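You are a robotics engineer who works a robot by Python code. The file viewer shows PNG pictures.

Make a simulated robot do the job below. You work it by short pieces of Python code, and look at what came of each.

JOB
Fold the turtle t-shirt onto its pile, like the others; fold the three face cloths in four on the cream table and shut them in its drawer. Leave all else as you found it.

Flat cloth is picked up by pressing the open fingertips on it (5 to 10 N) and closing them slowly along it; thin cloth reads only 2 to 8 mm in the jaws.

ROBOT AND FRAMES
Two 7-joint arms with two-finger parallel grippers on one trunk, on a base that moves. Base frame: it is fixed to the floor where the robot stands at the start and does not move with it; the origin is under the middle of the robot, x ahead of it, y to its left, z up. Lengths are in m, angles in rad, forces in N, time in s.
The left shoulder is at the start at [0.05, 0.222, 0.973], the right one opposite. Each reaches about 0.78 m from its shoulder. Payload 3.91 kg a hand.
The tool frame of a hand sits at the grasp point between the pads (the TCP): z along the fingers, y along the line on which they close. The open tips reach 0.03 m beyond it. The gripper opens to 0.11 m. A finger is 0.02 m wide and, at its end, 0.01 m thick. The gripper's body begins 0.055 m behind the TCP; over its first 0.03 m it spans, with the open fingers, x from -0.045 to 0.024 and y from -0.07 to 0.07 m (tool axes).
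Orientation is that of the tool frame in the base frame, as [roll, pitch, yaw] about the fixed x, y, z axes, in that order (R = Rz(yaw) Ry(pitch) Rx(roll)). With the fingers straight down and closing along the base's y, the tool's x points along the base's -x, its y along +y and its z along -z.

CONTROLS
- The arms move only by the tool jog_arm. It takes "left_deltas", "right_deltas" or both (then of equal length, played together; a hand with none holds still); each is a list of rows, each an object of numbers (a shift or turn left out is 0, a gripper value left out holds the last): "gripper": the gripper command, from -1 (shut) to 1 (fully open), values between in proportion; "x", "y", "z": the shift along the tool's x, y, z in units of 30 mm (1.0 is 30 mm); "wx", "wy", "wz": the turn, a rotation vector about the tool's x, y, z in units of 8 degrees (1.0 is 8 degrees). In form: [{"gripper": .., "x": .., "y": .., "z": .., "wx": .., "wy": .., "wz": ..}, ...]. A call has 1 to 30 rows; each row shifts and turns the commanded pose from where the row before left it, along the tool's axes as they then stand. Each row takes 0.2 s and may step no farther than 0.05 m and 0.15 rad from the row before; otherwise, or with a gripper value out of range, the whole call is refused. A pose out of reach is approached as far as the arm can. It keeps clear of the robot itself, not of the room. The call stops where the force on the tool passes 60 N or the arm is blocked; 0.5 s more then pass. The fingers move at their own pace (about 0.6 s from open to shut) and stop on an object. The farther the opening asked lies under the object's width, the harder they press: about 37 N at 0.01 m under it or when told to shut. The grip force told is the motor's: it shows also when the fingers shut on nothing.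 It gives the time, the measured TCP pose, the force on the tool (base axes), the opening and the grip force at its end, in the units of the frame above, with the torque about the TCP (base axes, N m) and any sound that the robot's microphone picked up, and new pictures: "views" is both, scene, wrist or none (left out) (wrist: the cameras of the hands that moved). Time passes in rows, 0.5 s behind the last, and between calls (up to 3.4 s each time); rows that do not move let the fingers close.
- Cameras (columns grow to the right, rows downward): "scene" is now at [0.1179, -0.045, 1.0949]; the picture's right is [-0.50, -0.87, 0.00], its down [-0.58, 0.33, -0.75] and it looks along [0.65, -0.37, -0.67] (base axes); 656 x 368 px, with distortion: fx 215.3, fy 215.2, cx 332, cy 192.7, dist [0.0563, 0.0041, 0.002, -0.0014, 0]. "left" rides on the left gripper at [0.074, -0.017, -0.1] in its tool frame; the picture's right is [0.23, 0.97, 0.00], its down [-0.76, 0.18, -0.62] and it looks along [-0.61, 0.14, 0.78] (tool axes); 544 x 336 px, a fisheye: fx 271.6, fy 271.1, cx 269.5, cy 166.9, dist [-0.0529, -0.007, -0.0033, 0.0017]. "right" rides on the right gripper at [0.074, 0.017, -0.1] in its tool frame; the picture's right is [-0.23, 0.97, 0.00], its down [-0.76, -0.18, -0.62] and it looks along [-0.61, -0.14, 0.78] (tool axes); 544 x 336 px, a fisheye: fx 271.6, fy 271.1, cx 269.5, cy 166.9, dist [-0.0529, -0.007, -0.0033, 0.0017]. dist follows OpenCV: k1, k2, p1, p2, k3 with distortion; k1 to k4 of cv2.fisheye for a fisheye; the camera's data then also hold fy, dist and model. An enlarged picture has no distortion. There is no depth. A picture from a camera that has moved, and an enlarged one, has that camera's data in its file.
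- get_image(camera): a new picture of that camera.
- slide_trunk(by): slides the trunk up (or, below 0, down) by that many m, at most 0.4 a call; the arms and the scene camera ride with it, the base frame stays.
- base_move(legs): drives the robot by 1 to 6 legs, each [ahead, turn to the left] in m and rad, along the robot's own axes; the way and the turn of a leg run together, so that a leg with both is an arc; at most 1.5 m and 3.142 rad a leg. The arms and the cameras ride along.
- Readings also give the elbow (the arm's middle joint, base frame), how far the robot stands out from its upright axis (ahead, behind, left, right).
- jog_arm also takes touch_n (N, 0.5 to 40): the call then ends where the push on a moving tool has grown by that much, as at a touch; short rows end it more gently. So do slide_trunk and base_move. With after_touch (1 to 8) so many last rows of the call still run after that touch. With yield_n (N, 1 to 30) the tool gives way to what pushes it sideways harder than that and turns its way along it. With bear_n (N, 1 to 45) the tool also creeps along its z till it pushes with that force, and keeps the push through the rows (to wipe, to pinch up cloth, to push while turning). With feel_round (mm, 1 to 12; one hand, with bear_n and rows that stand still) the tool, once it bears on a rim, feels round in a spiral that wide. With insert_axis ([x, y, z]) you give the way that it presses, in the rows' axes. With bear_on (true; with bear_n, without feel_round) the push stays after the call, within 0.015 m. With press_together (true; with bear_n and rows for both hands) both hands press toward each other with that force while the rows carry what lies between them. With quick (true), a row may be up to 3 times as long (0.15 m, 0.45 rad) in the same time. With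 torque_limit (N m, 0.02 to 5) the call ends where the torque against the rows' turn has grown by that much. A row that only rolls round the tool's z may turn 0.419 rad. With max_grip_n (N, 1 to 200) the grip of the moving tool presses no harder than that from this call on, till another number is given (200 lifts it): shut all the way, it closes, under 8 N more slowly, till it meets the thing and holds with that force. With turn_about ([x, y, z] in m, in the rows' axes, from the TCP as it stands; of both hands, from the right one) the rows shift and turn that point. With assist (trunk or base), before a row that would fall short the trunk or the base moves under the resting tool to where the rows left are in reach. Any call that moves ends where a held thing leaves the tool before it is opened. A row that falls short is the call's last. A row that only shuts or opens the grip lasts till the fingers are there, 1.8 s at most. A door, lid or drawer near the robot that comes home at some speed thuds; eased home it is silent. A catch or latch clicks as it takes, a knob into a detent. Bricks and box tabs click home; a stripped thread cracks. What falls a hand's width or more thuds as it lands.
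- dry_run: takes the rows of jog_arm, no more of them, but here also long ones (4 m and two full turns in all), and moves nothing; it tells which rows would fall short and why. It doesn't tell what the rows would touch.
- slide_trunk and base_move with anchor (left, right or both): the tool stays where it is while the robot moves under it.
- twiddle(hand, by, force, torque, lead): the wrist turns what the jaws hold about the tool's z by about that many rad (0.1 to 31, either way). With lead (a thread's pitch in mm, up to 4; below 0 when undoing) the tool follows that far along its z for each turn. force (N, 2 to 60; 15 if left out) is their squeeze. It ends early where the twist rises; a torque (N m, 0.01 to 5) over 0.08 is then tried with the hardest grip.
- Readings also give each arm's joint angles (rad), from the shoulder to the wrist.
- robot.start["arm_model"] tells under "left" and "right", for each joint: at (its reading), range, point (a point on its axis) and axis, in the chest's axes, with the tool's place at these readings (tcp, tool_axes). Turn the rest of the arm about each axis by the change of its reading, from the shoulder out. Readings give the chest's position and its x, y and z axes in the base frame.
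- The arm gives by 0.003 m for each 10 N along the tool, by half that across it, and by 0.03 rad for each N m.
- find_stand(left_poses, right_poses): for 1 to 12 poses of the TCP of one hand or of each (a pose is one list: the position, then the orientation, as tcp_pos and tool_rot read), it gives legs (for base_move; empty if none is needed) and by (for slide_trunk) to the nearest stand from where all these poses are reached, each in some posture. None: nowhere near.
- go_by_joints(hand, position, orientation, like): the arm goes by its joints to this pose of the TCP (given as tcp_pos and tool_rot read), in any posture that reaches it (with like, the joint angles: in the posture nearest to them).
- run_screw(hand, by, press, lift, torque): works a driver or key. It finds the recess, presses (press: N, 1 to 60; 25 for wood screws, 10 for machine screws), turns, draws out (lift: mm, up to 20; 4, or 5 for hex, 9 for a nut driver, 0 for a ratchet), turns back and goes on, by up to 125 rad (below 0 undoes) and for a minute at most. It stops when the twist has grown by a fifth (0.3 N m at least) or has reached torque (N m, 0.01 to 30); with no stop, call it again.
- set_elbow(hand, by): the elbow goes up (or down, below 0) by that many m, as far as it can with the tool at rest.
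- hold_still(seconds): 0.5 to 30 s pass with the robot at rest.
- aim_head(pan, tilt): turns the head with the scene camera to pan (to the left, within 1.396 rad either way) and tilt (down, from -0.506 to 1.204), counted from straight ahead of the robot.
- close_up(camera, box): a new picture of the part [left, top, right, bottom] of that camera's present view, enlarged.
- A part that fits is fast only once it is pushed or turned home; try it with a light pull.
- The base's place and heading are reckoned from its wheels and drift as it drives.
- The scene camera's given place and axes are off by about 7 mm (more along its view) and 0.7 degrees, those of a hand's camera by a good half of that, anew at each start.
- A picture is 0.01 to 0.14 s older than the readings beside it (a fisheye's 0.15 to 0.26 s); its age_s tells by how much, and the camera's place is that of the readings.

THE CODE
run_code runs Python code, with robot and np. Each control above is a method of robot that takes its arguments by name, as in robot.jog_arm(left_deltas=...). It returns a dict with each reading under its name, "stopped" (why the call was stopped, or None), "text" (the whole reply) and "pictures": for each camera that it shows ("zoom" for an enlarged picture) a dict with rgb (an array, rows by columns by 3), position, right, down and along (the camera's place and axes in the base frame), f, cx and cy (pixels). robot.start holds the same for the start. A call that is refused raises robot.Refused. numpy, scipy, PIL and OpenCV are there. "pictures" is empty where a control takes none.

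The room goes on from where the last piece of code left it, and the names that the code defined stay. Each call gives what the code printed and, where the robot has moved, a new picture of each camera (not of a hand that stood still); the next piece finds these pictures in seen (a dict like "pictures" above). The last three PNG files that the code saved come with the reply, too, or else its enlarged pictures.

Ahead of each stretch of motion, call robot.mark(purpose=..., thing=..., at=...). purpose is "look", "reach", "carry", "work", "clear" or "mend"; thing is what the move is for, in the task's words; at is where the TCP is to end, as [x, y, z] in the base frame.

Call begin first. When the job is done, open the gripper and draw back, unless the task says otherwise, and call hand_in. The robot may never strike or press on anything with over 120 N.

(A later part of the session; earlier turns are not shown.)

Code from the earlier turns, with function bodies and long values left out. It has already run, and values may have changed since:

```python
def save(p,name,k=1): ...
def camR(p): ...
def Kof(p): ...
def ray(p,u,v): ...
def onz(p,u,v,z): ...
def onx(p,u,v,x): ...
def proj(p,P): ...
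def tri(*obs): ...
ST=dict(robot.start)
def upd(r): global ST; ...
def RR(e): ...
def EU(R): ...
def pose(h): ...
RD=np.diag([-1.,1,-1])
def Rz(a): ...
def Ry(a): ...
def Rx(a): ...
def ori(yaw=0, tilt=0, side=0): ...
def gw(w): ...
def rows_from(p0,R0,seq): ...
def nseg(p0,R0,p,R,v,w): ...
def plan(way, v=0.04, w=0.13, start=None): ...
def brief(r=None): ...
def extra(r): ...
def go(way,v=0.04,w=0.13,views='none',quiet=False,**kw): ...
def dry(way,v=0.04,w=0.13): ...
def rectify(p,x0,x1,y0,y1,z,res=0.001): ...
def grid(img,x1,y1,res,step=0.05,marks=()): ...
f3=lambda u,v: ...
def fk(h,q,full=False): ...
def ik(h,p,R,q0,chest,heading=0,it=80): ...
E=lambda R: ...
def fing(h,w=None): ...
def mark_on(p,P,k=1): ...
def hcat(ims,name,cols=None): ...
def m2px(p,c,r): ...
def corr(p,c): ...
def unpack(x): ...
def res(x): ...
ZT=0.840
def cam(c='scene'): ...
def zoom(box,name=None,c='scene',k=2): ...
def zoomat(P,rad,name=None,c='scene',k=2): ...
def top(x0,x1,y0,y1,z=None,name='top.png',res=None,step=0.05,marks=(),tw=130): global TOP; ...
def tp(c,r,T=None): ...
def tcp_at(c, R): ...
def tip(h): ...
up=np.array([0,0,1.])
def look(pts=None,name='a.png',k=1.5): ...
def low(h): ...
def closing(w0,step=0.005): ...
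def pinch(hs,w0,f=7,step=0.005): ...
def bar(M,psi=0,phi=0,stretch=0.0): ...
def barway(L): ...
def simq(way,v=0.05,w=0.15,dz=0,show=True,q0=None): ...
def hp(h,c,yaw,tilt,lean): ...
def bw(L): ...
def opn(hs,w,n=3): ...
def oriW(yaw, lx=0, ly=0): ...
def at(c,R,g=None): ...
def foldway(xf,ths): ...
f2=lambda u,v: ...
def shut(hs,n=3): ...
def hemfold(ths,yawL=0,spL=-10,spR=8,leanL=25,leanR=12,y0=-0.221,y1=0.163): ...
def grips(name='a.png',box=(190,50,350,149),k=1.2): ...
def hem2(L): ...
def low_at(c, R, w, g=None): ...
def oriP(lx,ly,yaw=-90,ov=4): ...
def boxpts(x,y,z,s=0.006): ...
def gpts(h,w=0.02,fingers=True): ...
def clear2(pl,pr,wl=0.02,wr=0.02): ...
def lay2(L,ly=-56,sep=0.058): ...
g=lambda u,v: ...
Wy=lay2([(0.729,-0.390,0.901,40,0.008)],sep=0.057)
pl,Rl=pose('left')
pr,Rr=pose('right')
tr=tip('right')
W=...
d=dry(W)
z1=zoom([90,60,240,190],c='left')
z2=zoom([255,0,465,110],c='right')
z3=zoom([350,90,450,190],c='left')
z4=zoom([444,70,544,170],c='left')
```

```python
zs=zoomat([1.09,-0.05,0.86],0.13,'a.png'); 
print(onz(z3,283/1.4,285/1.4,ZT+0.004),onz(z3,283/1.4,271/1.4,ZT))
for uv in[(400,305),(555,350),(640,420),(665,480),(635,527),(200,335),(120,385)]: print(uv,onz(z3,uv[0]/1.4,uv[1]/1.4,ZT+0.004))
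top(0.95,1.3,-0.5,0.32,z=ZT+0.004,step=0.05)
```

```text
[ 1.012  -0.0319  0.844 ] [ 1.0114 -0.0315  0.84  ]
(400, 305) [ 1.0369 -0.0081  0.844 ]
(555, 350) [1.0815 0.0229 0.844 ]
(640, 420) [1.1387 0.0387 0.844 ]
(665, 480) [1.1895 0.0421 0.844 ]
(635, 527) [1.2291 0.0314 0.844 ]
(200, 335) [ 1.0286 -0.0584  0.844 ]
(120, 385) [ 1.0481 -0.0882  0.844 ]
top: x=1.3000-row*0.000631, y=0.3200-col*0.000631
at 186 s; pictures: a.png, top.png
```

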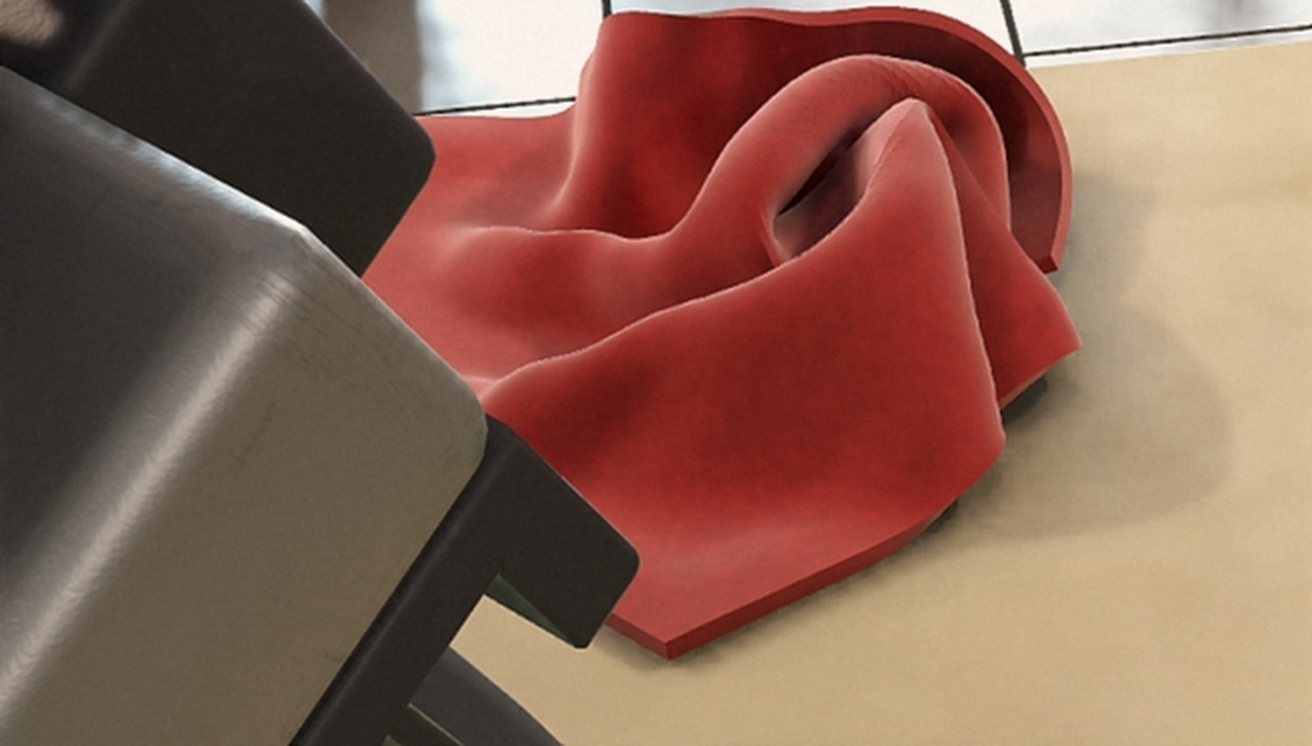

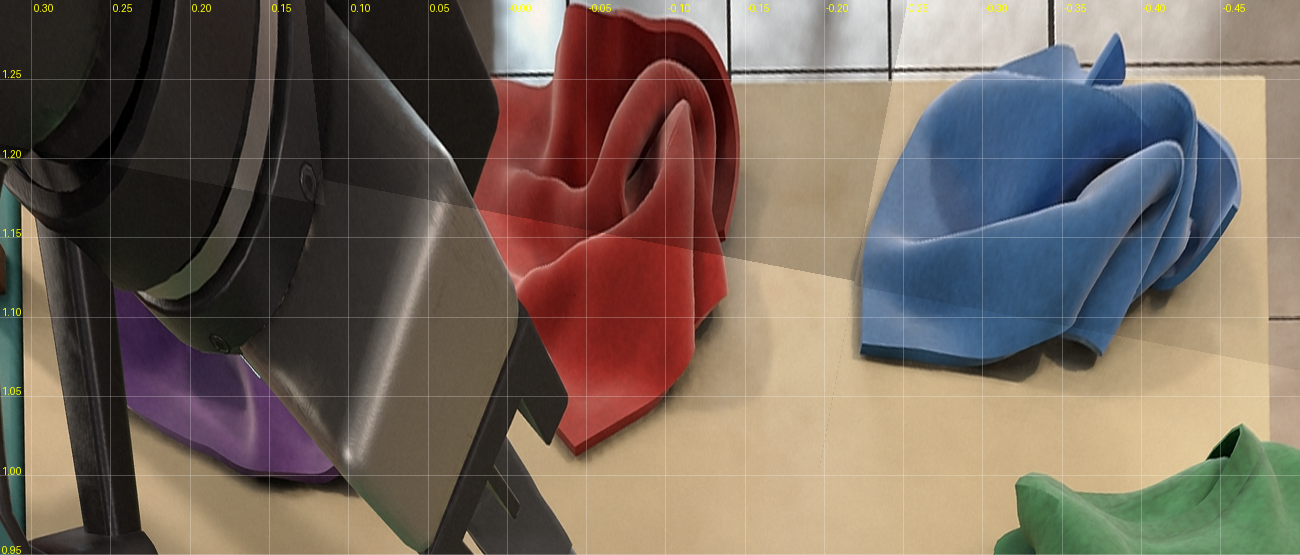

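```python
def dirv(a): return np.array([np.cos(np.radians(a)),np.sin(np.radians(a)),0])
def oriH(head,lean,flip=True): return Rz(head)@Ry(-lean)@Rz(180 if flip else 0)@RD
def lowat(c,R,g=None): return (tcp_at(c,R),R,g)
K1=np.array([1.015,-0.039,ZT]); hd=34
c1=K1+0.013*dirv(hd)+0.019*dirv(hd-90); R1=oriH(hd,43)
robot.mark(purpose='reach',thing='red face cloth, near corner',at=[float(t) for t in tcp_at(c1,R1)])
W={'right':[at([0.88,-0.25,1.0],oriH(65,28),gw(0.032)),lowat(c1+0.025*up,R1)],'left':[at([0.72,0.10,1.02],oriW(-40,10,-25),gw(0.05)),at([0.72,0.17,1.02],oriW(-30,0,-30))]}
d=dry({h:W[h]+[lowat(c1,R1) if h=='right' else W[h][-1]] for h in W},v=0.05,w=0.2)
if 'every row' in d['text']:
    r=go(W); 
    def handmap(h,c,rad=0.06,z=None,name='a.png',res=0.00015,marks=()):
        z=ZT+0.004 if z is None else z
        p=cam(h); img,_=rectify(p,c[0]-rad,c[0]+rad,c[1]-rad,c[1]+rad,z,res*rad/0.06)
        q=zoomat([c[0],c[1],z],rad*.8,c=h); a,m=rectify(q,c[0]-rad,c[0]+rad,c[1]-rad,c[1]+rad,z,res*rad/0.06); img[m]=a[m]
        im=grid(img,c[0]+rad,c[1]+rad,res*rad/0.06,0.01 if rad<0.08 else 0.02,marks)
        if name: im.save(name)
        return im
    handmap('right',c1,marks=[K1,c1])
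```

```text
14 right hand would fall short: row 14 (row 14: the arm is stretched; short by 0.024 m and 0.0 rad; the last pose is in reach with the trunk moved by -0.05 m; with assist the robot looks for a place from which the rows are in reach)
at 186 s; pictures: scene
```

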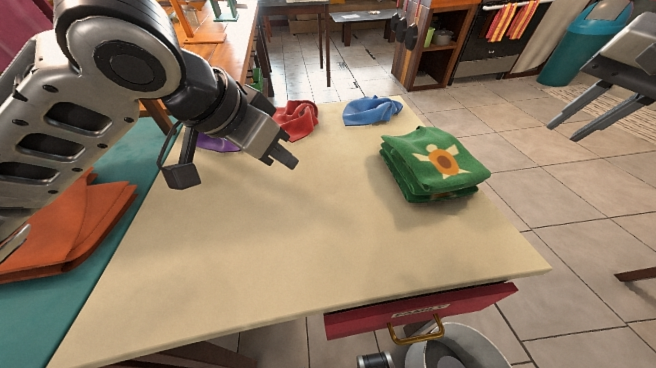

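```python
def handmap(h,c,rad=0.06,z=None,name='a.png',marks=(),n=800):
    z=ZT+0.004 if z is None else z; res=2*rad/n
    p=cam(h); img,_=rectify(p,c[0]-rad,c[0]+rad,c[1]-rad,c[1]+rad,z,res)
    try:
        q=zoomat([c[0],c[1],z],rad*.8,c=h); a,m=rectify(q,c[0]-rad,c[0]+rad,c[1]-rad,c[1]+rad,z,res); img[m]=a[m]
    except Exception as e: print(e)
    im=grid(img,c[0]+rad,c[1]+rad,res,0.01 if rad<0.08 else 0.02,marks)
    if name: im.save(name)
    return im
r=upd(robot.slide_trunk(by=-0.06,touch_n=12)); extra(r); print(r['stopped'],r['chest position'])
R1=oriH(31,48)
W={'right':[at([0.86,-0.27,1.0],oriH(65,28),gw(0.032)),lowat(c1+0.025*up,R1)],'left':[at([0.72,0.10,1.0],oriW(-40,10,-25),gw(0.05)),at([0.72,0.17,1.0],oriW(-30,0,-30))]}
d=dry({h:W[h]+[lowat(c1,R1) if h=='right' else W[h][-1]] for h in W},v=0.05,w=0.2)
if 'every row' in d['text'] and not r['stopped']:
    r=go(W); handmap('right',c1,marks=[K1,c1])
```

```text
> stops so far: 1
None [0.3164, -0.0725, 1.0758]
14 every row is in reach
  > left joints allow a turn about the tool's z of: [3.316, -2.793]
  > right joints allow a turn about the tool's z of: [2.793, -3.142]
  > stops so far: 1
t=194.4 stop=None base=[0.3168, -0.0736, -0.01] trunk=[0.3162, -0.0727, 1.0725]
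 left p=[0.7193, 0.1849, 1.027] rot=[-2.681, 0.251, 2.677] F=[-0.4, 0.3, 1.2] w=0.0502 gf=0.0 elbow=[0.516, 0.405, 1.03]
 right p=[1.0213, -0.0558, 0.8929] rot=[-3.129, -0.838, 0.532] F=[-1.8, -0.5, 2.1] w=0.0321 gf=0.0 elbow=[0.661, -0.285, 1.054]
at 194 s; pictures: scene, right, left, a.png
```

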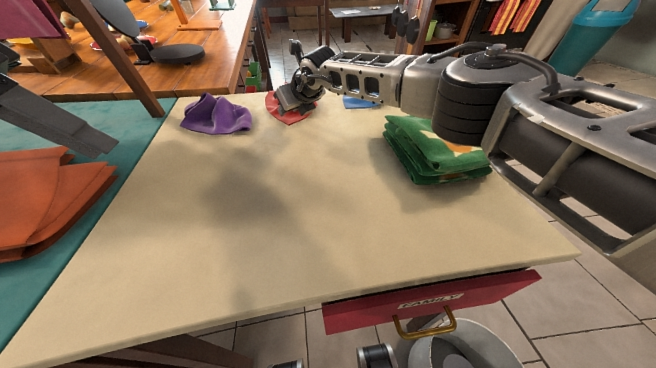

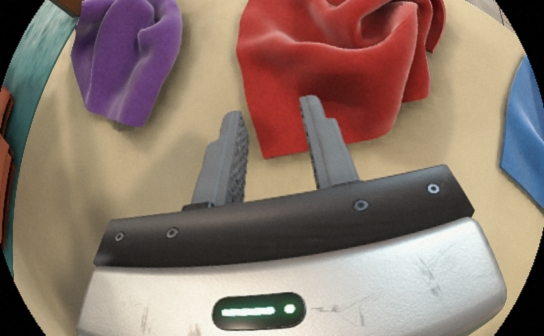

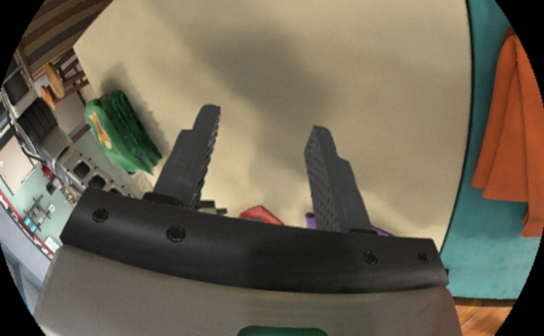

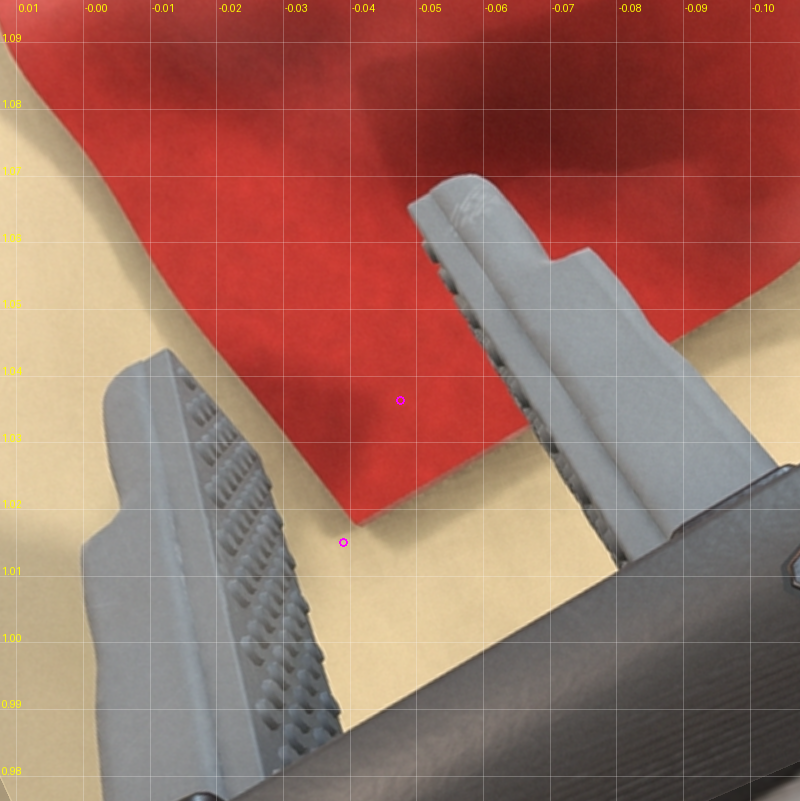

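```python
K1=np.array([1.0175,-0.041,ZT]); R1=oriH(33,48); c1=K1+0.013*dirv(35)+0.020*dirv(-55)
r=go({'right':[lowat(c1+0.009*up,R1),lowat(c1+0.000*up,R1)]},v=[0.02,0.005]); print(low('right'))
zoom([190,50,350,170],'a.png',c='right',k=1.4)
```

```text
> right joints allow a turn about the tool's z of: [2.967, -2.967]
  > stops so far: 1
t=195.3 stop=None base=[0.3168, -0.0736, -0.01] trunk=[0.316, -0.0725, 1.0725]
 left p=[0.7192, 0.1846, 1.0269] rot=[-2.681, 0.251, 2.677] F=[-0.4, 0.3, 0.2] w=0.0502 gf=0.0 elbow=[0.516, 0.405, 1.03]
 right p=[1.0264, -0.0598, 0.8684] rot=[3.131, -0.843, 0.583] F=[-2.5, -1.3, 7.2] w=0.0321 gf=0.0 elbow=[0.659, -0.277, 1.0371]
[ 1.0408 -0.0507  0.8425]
at 195 s; pictures: scene, right, a.png
```

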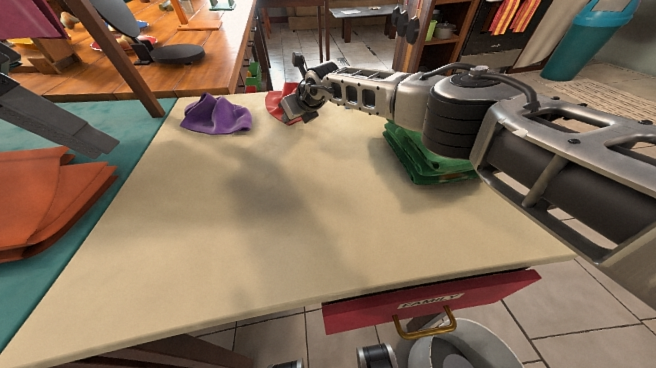

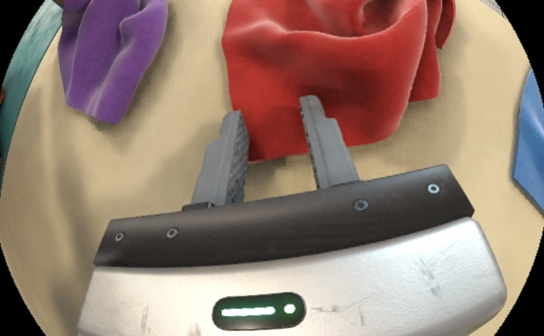

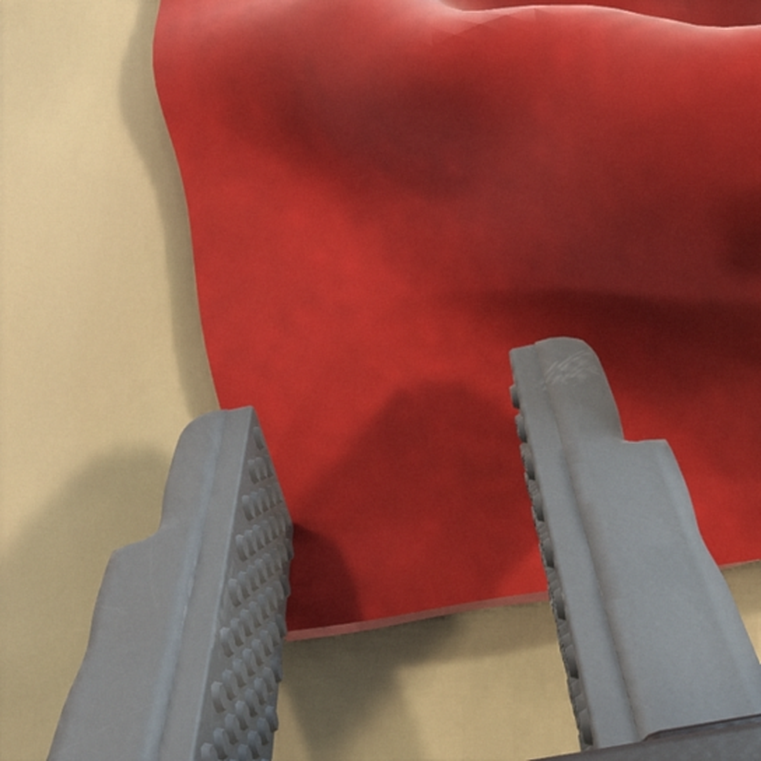

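```python
def shift_row(h,d,g=None):
    p,R=pose(h); v=R.T@np.array(d,float)/0.03; row=dict(x=float(v[0]),y=float(v[1]),z=float(v[2]))
    if g is not None: row['gripper']=g
    return row
def pinchpos(hs,w0,step=0.005,ease=0.004):
    r=upd(robot.jog_arm(**{h+'_deltas':closing(w0,step)+[shift_row(h,[0,0,ease]),{}] for h in hs})); extra(r); brief(r); return r
r=pinchpos(['right'],0.032)
zoom([190,30,370,170],'a.png',c='right',k=1.4)
```

```text
> right joints allow a turn about the tool's z of: [2.967, -2.967]
  > stops so far: 1
t=198.1 stop=None base=[0.3168, -0.0736, -0.01] trunk=[0.3163, -0.0725, 1.0723]
 left p=[0.7195, 0.1848, 1.0266] rot=[-2.681, 0.251, 2.677] F=[-0.3, 0.3, 0.1] w=0.0502 gf=0.2 elbow=[0.516, 0.405, 1.03]
 right p=[1.0258, -0.0597, 0.8697] rot=[3.14, -0.841, 0.578] F=[-1.6, 0.2, 0.4] w=0.0035 gf=34.5 elbow=[0.659, -0.279, 1.038]
at 198 s; pictures: scene, right, a.png
```

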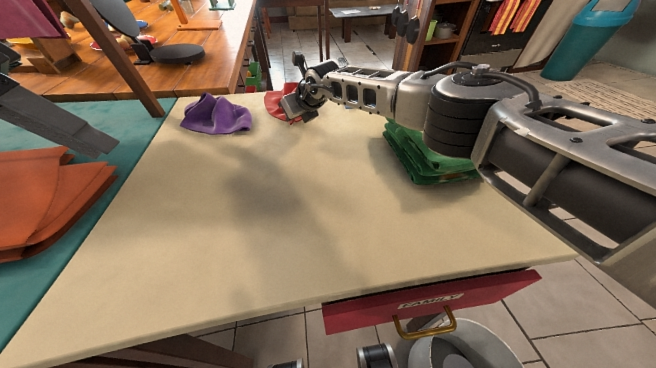

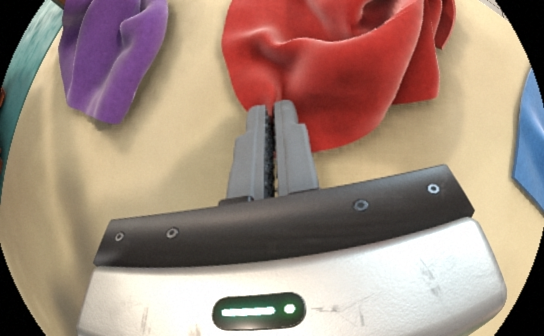

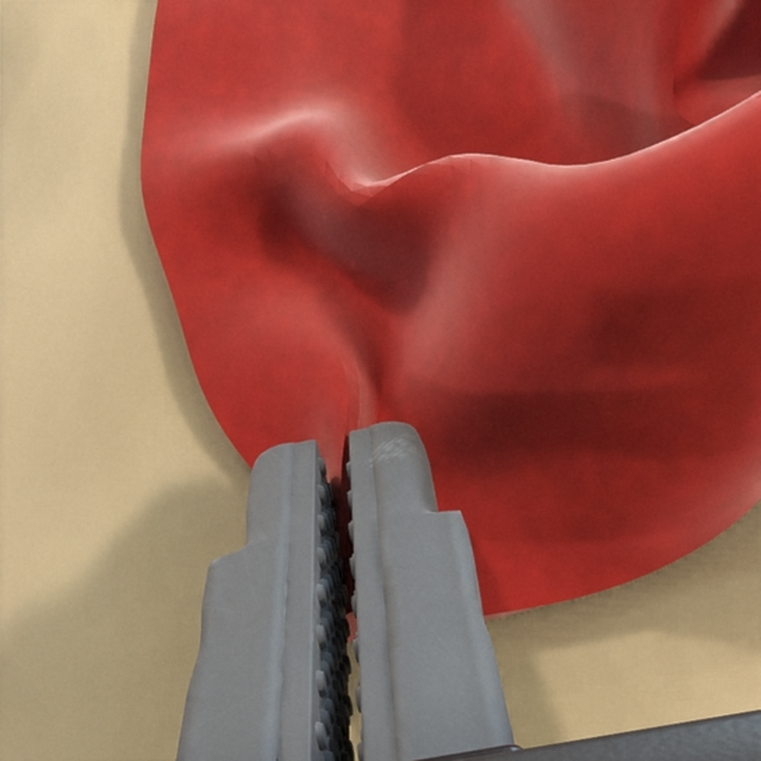

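```python
robot.mark(purpose='work',thing='red face cloth: shake it out by its corner',at=[0.80,-0.09,1.24])
W={'right':[at([1.01,-0.055,0.90],oriH(35,46)),at([0.91,-0.07,1.05],oriH(55,36)),at([0.80,-0.08,1.22],oriH(80,25))]}
d=dry(W)
if 'every row' in d['text']:
    r=go(W,v=0.035); r=upd(robot.hold_still(seconds=0.5)); zs=zoomat([0.80,-0.08,0.98],0.17,'a.png')
```

```text
13 every row is in reach
  > right joints allow a turn about the tool's z of: [3.665, -2.443]
  > stops so far: 1
t=201.6 stop=None base=[0.3168, -0.0736, -0.01] trunk=[0.3163, -0.0724, 1.0724]
 left p=[0.7196, 0.1848, 1.0266] rot=[-2.681, 0.251, 2.677] F=[0.2, 1.2, 1.6] w=0.0502 gf=0.1 elbow=[0.516, 0.405, 1.03]
 right p=[0.7967, -0.0909, 1.2475] rot=[3.14, -0.436, 1.396] F=[-1.3, 0.5, 0.0] w=0.0035 gf=33.4 elbow=[0.605, -0.317, 1.246]
at 203 s; pictures: scene, right, a.png
```

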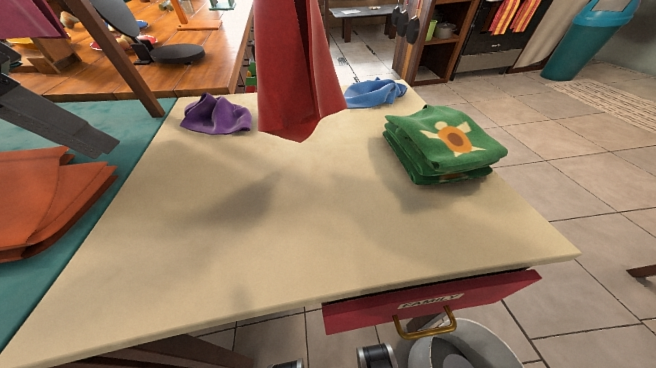

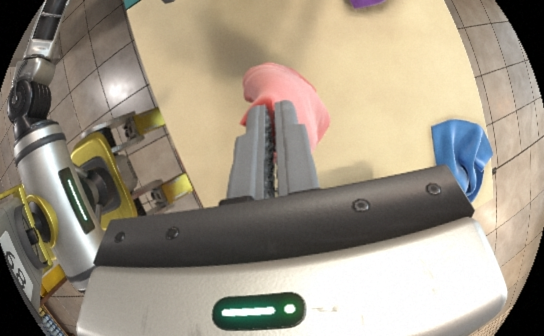

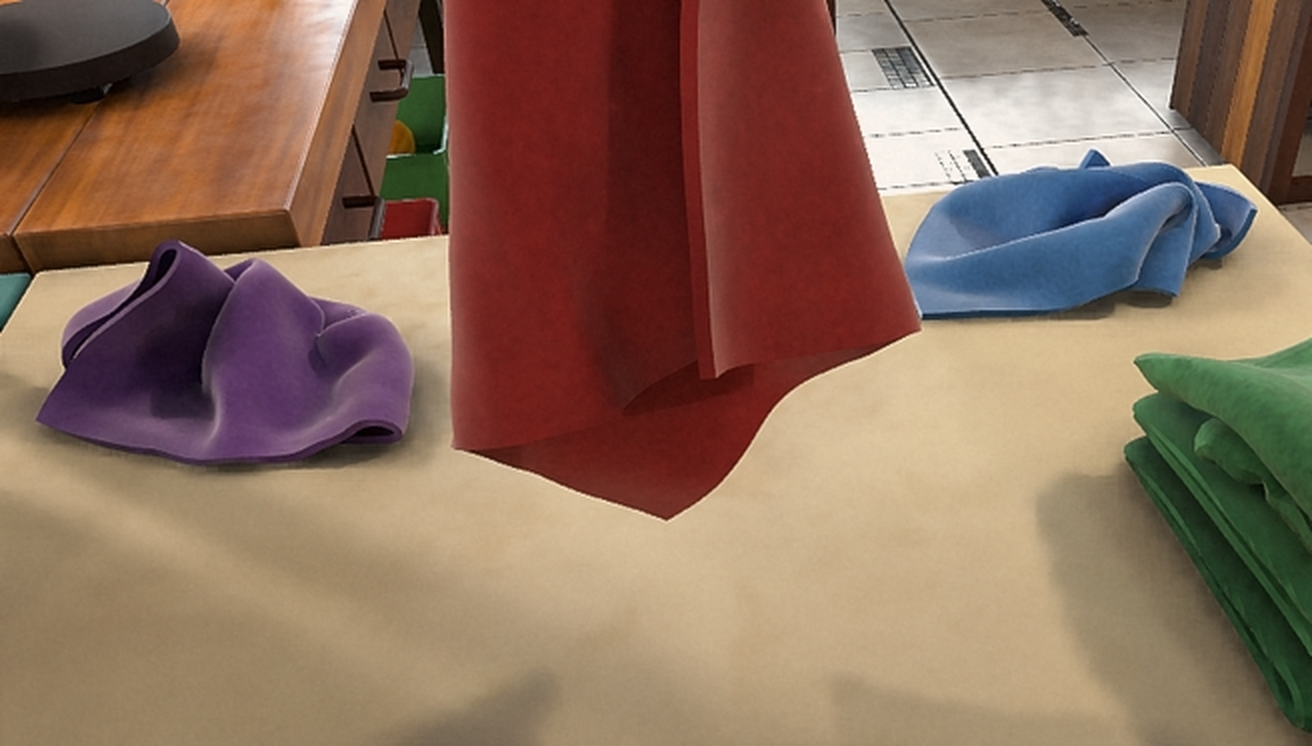

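```python
print(tip('right'))
for nm,uv in[('c4',(707,378)),('bottom',(667,519)),('Lbulge',(453,447)),('Rbulge',(921,328)),('c2?',(752,365)),('inner',(625,412))]:
    print(nm,[np.round(onz(zs,*f2(*uv),z),3) for z in(0.86,0.90,0.93,0.96,0.98)])
zr=zoom([200,30,370,180],'a.png',c='right',k=1.5); zu=zoom([230,0,380,145],'b.png',k=2)
```

```text
[ 0.7993 -0.0784  1.2201]
c4 [array([ 1.007, -0.094,  0.86 ]), array([ 0.936, -0.093,  0.9  ]), array([ 0.882, -0.091,  0.93 ]), array([ 0.829, -0.09 ,  0.96 ]), array([ 0.793, -0.09 ,  0.98 ])]
bottom [array([ 0.889, -0.067,  0.86 ]), array([ 0.832, -0.069,  0.9  ]), array([ 0.79, -0.07,  0.93]), array([ 0.748, -0.071,  0.96 ]), array([ 0.72 , -0.072,  0.98 ])]
Lbulge [array([0.966, 0.032, 0.86 ]), array([0.9  , 0.018, 0.9  ]), array([0.85 , 0.007, 0.93 ]), array([ 0.801, -0.004,  0.96 ]), array([ 0.768, -0.011,  0.98 ])]
Rbulge [array([ 1.037, -0.213,  0.86 ]), array([ 0.962, -0.197,  0.9  ]), array([ 0.906, -0.184,  0.93 ]), array([ 0.85 , -0.172,  0.96 ]), array([ 0.812, -0.164,  0.98 ])]
c2? [array([ 1.015, -0.119,  0.86 ]), array([ 0.943, -0.114,  0.9  ]), array([ 0.889, -0.11 ,  0.93 ]), array([ 0.835, -0.107,  0.96 ]), array([ 0.799, -0.105,  0.98 ])]
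inner [array([ 0.982, -0.051,  0.86 ]), array([ 0.914, -0.055,  0.9  ]), array([ 0.863, -0.058,  0.93 ]), array([ 0.812, -0.061,  0.96 ]), array([ 0.778, -0.063,  0.98 ])]
at 207 s; pictures: a.png, b.png
```

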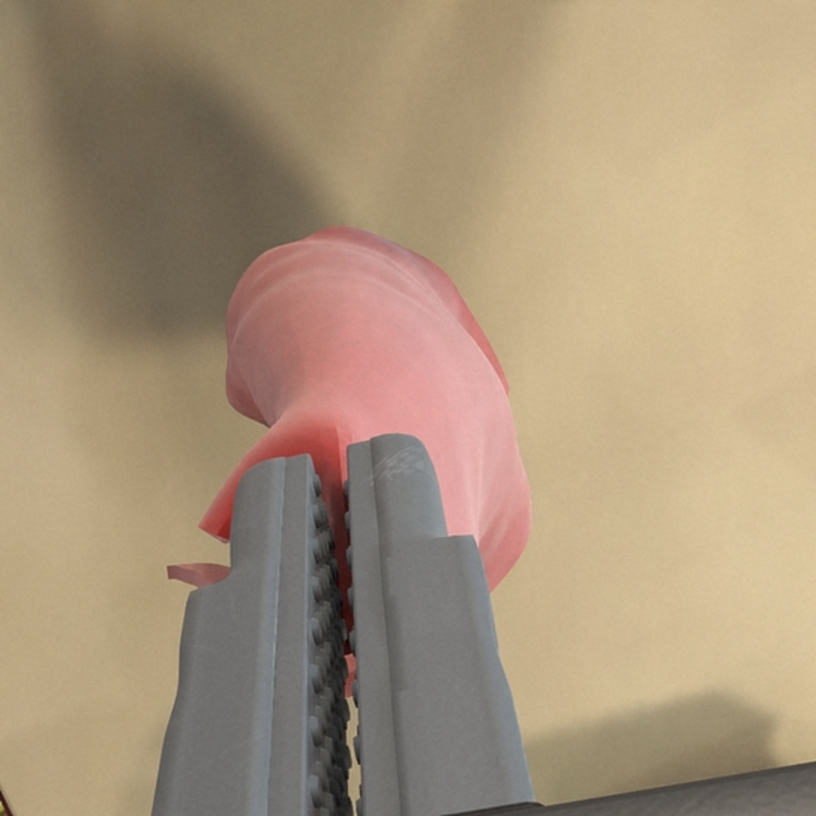

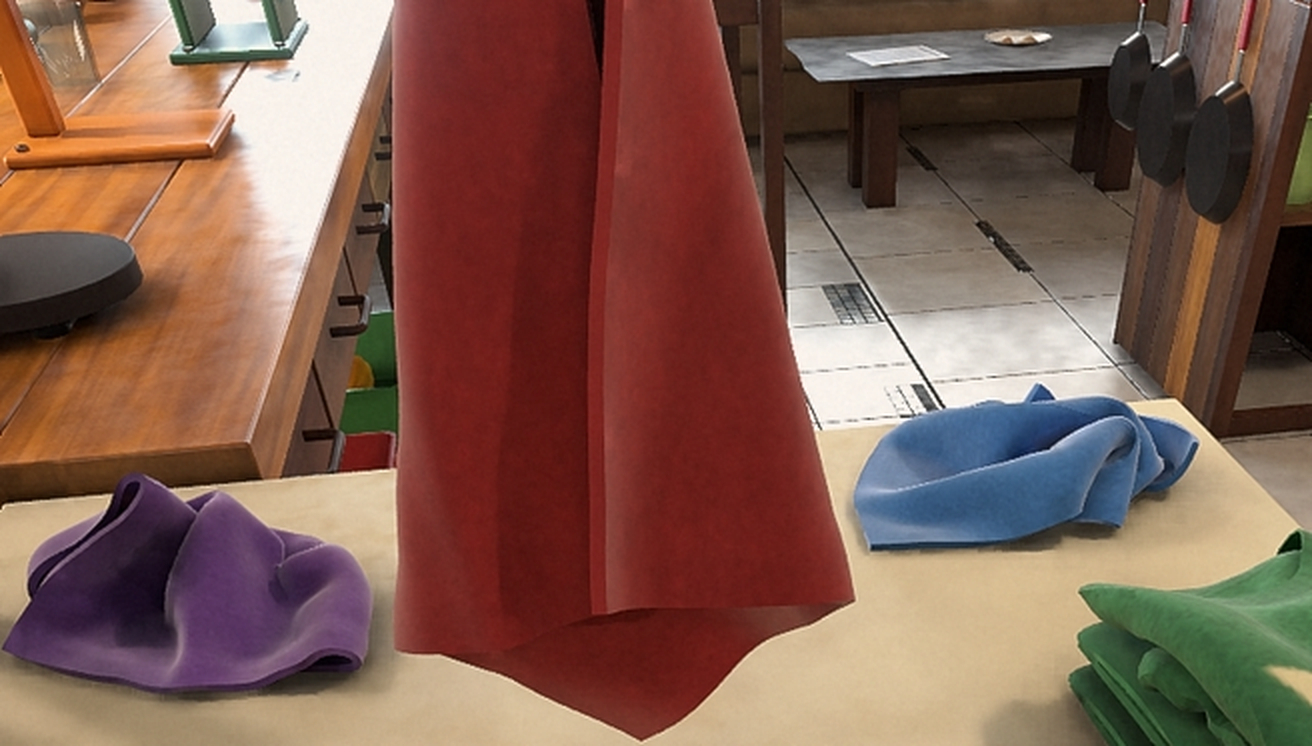

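```python
zr2=zoom([200,30,370,180],c='right'); zu2=zoom([230,0,380,145])
print(np.abs(zu2['rgb'].astype(int)-zu['rgb']).mean())
X,e=tri((zu,*f2(597,614)),(zr,*g(168,572))); print(X,e)
print([onz(zr,*g(*uv),X[2]) for uv in[(168,572),(200,573),(228,574)]])
print([onz(zu,*f2(*uv),X[2]-dz) for uv,dz in[((650,607),0.005),((750,603),0.015),((855,600),0.03),((520,647),0.02),((397,650),0.035)]])
print(onx(zu,*f2(641,741),0.82),onx(zu,*f2(597,400),X[0]),onx(zu,*f2(615,0),X[0]+0.01))
hcat([mark_on(zu2,[X]),mark_on(zr2,[X])],'a.png')
```

```text
3.0023022515747946
[ 0.7202 -0.0781  1.0213] [0.0065, 0.0065]
[array([ 0.7204, -0.0846,  1.0213]), array([ 0.73  , -0.0888,  1.0213]), array([ 0.7383, -0.0924,  1.0213])]
[array([ 0.7294, -0.0855,  1.0163]), array([ 0.7441, -0.114 ,  1.0063]), array([ 0.7662, -0.1492,  0.9913]), array([ 0.7414, -0.048 ,  1.0013]), array([ 0.7722, -0.008 ,  0.9863])]
[ 0.82   -0.077   0.9101] [ 0.7202 -0.0791  1.0732] [ 0.7302 -0.0927  1.1405]
at 211 s; pictures: a.png
```

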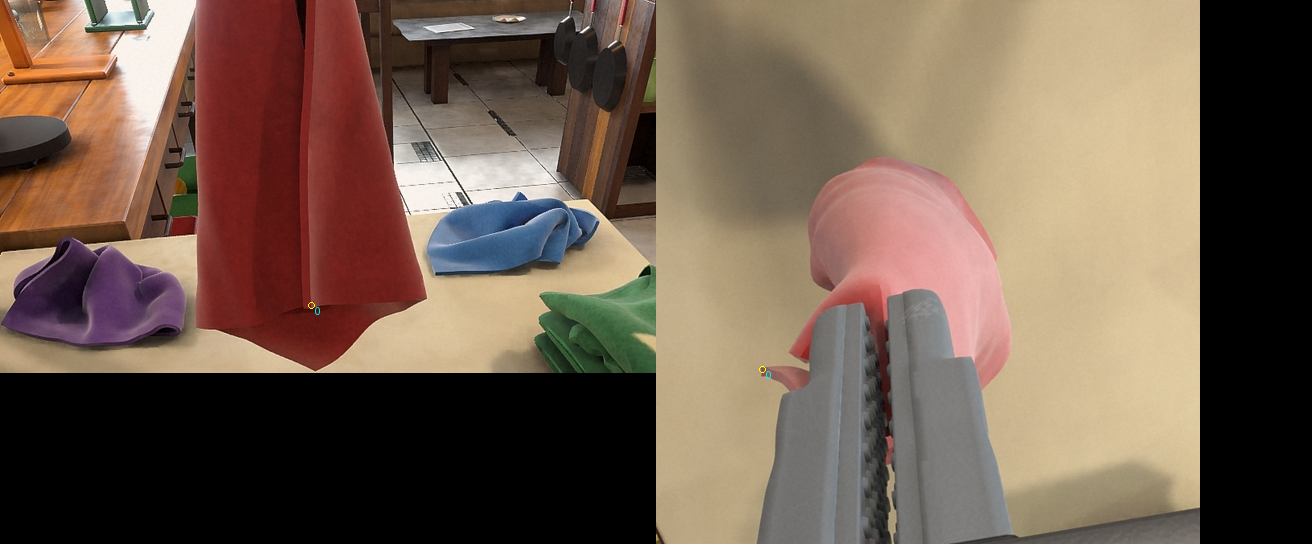

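```python
sh=np.array([0.075,0.02,-0.025]); Rr=Ry(-14)@oriH(76,25); Xp=X+sh+[0.003,0.004,0]
Rl=oriH(-38,88,False)
robot.mark(purpose='reach',thing='red face cloth, second corner',at=[float(t) for t in Xp])
W={'right':[at(tip('right')+sh,Rr)],'left':[at(Xp+[0,0,0.01]-Rl[:,2]*0.045,Rl,gw(0.05))]}
d=dry({'right':W['right']*2,'left':W['left']+[at(Xp+Rl[:,2]*0.02,Rl)]})
if 'every row' in d['text']:
    r=go(W,v=0.025,w=0.11); r=upd(robot.hold_still(seconds=2.0))
    zs=zoomat(Xp,0.09,'a.png'); zl=zoom([150,0,400,200],'b.png',c='left',k=1.5)
```

```text
13 every row is in reach
  > left joints allow a turn about the tool's z of: [5.236, -2.269]
  > right joints allow a turn about the tool's z of: [3.665, -2.443]
  > stops so far: 1
t=213.9 stop=None base=[0.3168, -0.0736, -0.01] trunk=[0.3163, -0.0727, 1.0725]
 left p=[0.7396, -0.0083, 1.0092] rot=[3.1, 1.536, 2.436] F=[-3.4, 0.3, 3.8] w=0.0502 gf=0.1 elbow=[0.49, 0.343, 0.88]
 right p=[0.8653, -0.0714, 1.2205] rot=[2.869, -0.48, 1.445] F=[-0.7, 1.6, 0.9] w=0.0035 gf=34.0 elbow=[0.615, -0.306, 1.232]
at 217 s; pictures: scene, right, left, a.png, b.png
```

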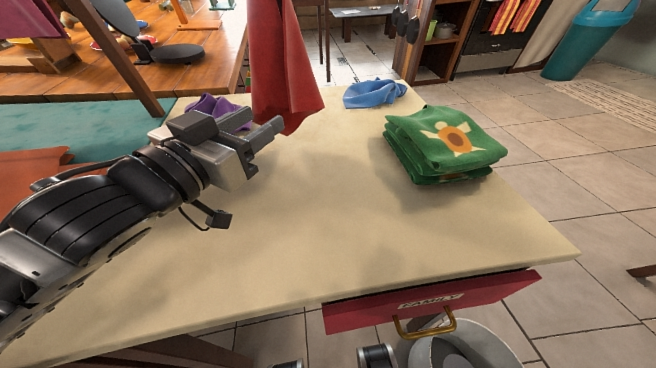

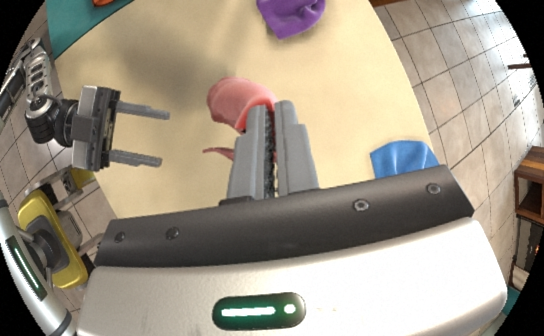

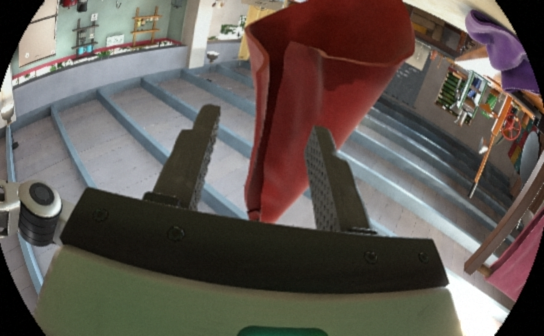

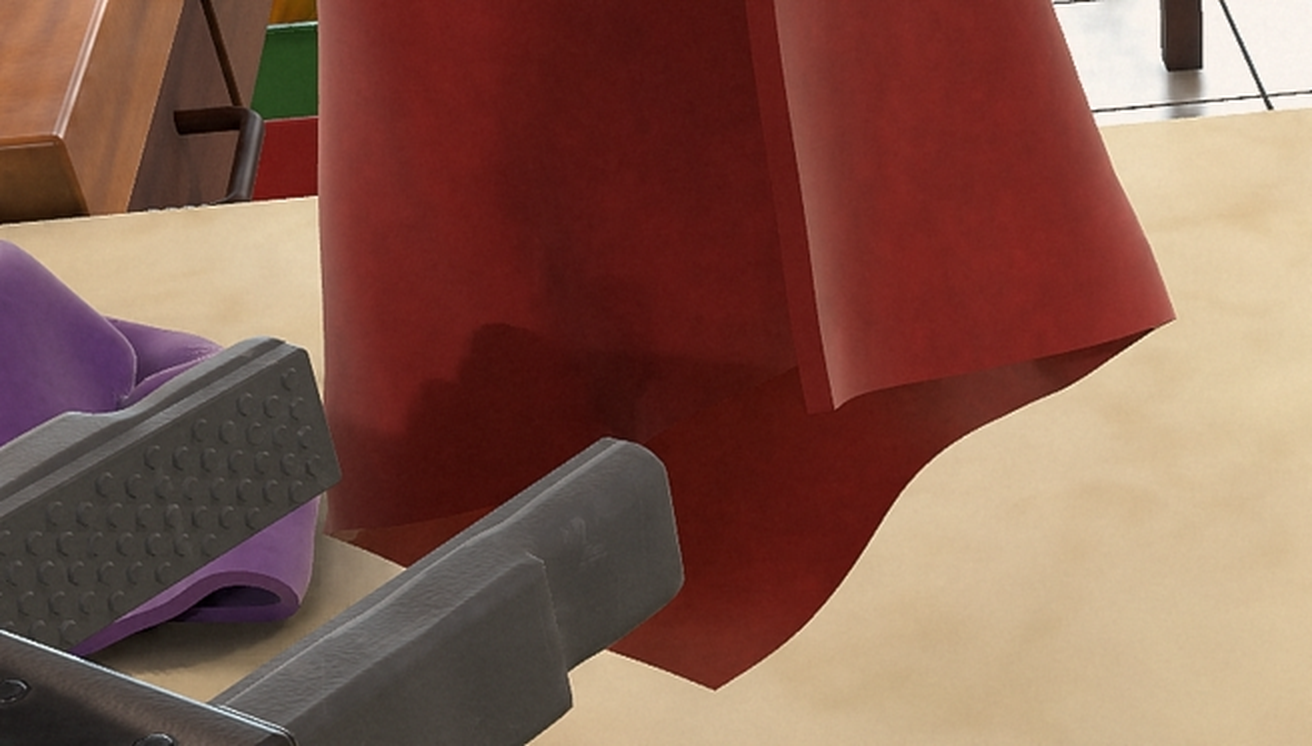

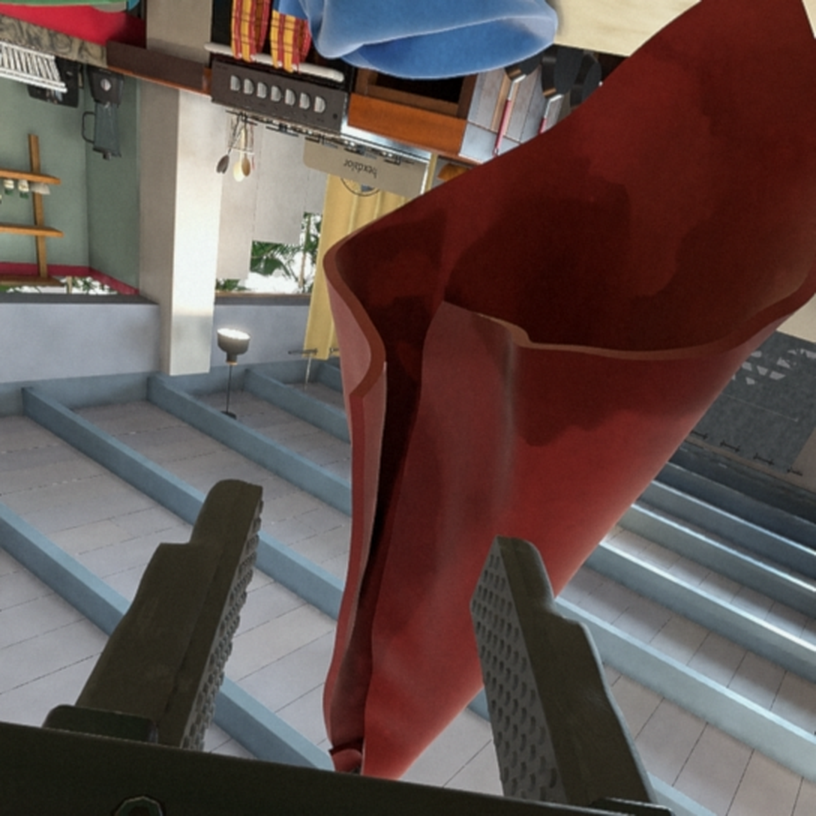

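```python
r=upd(robot.set_elbow(hand='left',by=0.16)); extra(r); brief(r); print(ST['left_joint angles'])
zs=zoomat(Xp,0.09); zl=zoom([150,0,400,200],c='left'); zr=zoom([150,100,270,200],c='right')
hcat([mark_on(zs,[Xp]),mark_on(zl,[Xp]),mark_on(zr,[Xp])],'a.png')
```

```text
> stops so far: 1
t=222.0 stop=None base=[0.3168, -0.0736, -0.01] trunk=[0.3164, -0.0725, 1.0732]
 left p=[0.7395, -0.0079, 1.0089] rot=[-3.122, 1.532, 2.499] F=[-3.4, -1.0, 4.5] w=0.0502 gf=0.0 elbow=[0.539, 0.392, 1.038]
 right p=[0.865, -0.0712, 1.2206] rot=[2.871, -0.48, 1.447] F=[-1.0, 0.9, -0.1] w=0.0035 gf=33.5 elbow=[0.615, -0.307, 1.232]
[1.367, 1.035, -1.623, 2.47, -0.248, -0.798, 1.616]
at 222 s; pictures: scene, a.png
```

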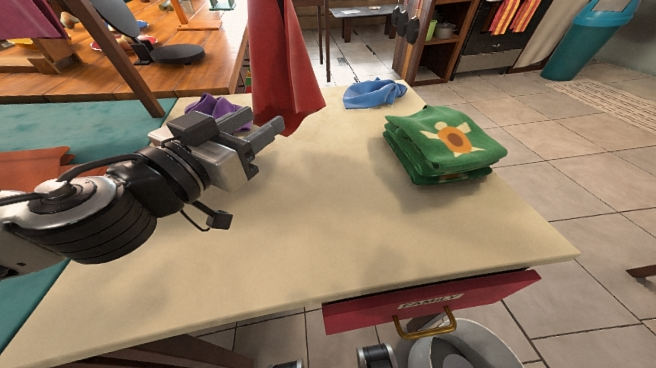

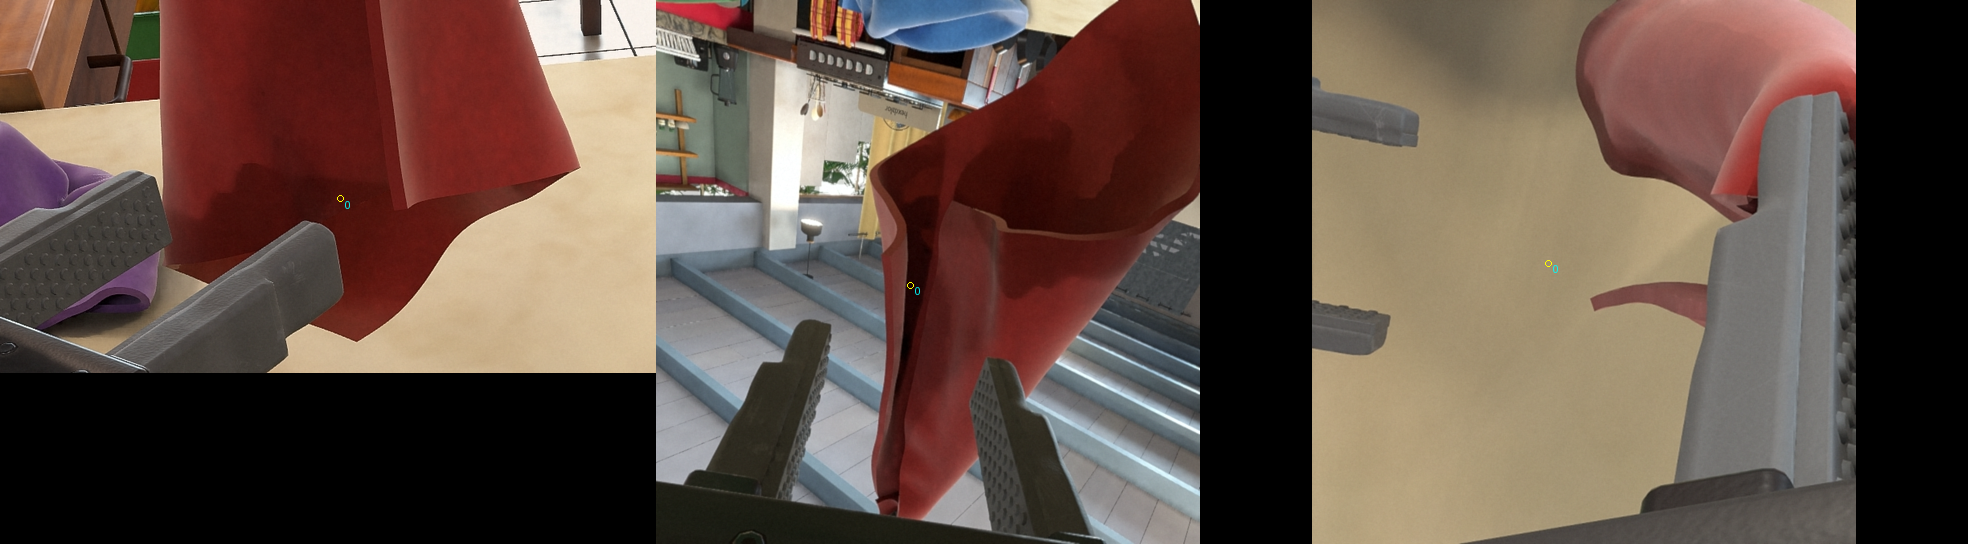

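```python
X,e=tri((zs,400,208),(zl,230,252),(zr,280,304)); print(X,e)
X2,e=tri((zl,230,252),(zr,280,304)); print(X2,e)
print([onz(zr,*uv,X2[2]-0.003) for uv in[(280,304),(335,292),(392,305)]],onz(zr,310,170,X2[2]-0.02),onz(zr,425,222,X2[2]-0.005))
print('edge',[onx(zs,*uv,X[0]+dx) for uv,dx in[((392,130),0.003),((378,0),0.012)]])
print(mark_on(zr,fing('left')).save('a.png'))
```

```text
[ 0.8024 -0.0716  0.9896] [0.0005, 0.0005, 0.0005]
[ 0.8027 -0.0719  0.99  ] [0.0003, 0.0003]
[array([ 0.8025, -0.0719,  0.987 ]), array([ 0.8197, -0.0764,  0.987 ]), array([ 0.8338, -0.0885,  0.987 ])] [ 0.83   -0.0382  0.97  ] [ 0.8556 -0.0697  0.985 ]
edge [array([ 0.8054, -0.0723,  1.0122]), array([ 0.8144, -0.0736,  1.0451])]
None
at 222 s; pictures: a.png
```

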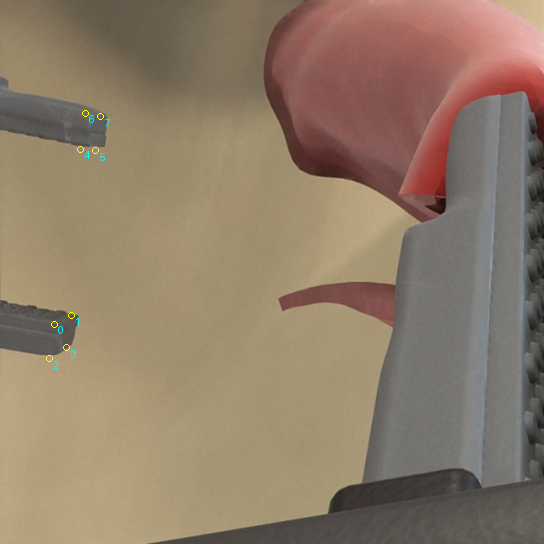

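```python
Rl=oriH(-27,90,False); gpt=X+0.019*dirv(-18)+[0,0,0.011]
W={'left':[at(gpt-Rl[:,2]*0.032,Rl,gw(0.03)),at(gpt,Rl)]}
d=dry(W)
if 'every row' in d['text']:
    r=go(W,v=[0.02,0.012]); r=shut(['left'],3); brief(r)
    zs=zoomat(gpt,0.06); zl=zoom([190,40,350,170],c='left'); hcat([mark_on(zs,[gpt]),mark_on(zl,[gpt])],'a.png')
```

```text
3 every row is in reach
  > left joints allow a turn about the tool's z of: [5.585, -2.967]
  > stops so far: 1
t=224.2 stop=None base=[0.3168, -0.0736, -0.01] trunk=[0.3164, -0.0725, 1.0738]
 left p=[0.7936, -0.0648, 1.0011] rot=[-0.129, 1.567, -0.601] F=[-4.8, 1.5, 5.2] w=0.0302 gf=0.1 elbow=[0.614, 0.31, 1.015]
 right p=[0.865, -0.071, 1.2205] rot=[2.871, -0.48, 1.447] F=[-0.5, 1.6, -0.4] w=0.0035 gf=33.7 elbow=[0.615, -0.307, 1.233]
t=225.2 stop=None base=[0.3168, -0.0736, -0.01] trunk=[0.3164, -0.0725, 1.0738]
 left p=[0.7938, -0.0643, 1.0012] rot=[-0.028, 1.567, -0.497] F=[-4.1, 1.7, 5.2] w=0.0027 gf=36.4 elbow=[0.614, 0.31, 1.015]
 right p=[0.865, -0.071, 1.2206] rot=[2.871, -0.48, 1.447] F=[-0.5, 1.7, -0.2] w=0.0035 gf=34.3 elbow=[0.615, -0.307, 1.233]
at 225 s; pictures: scene, left, a.png
```

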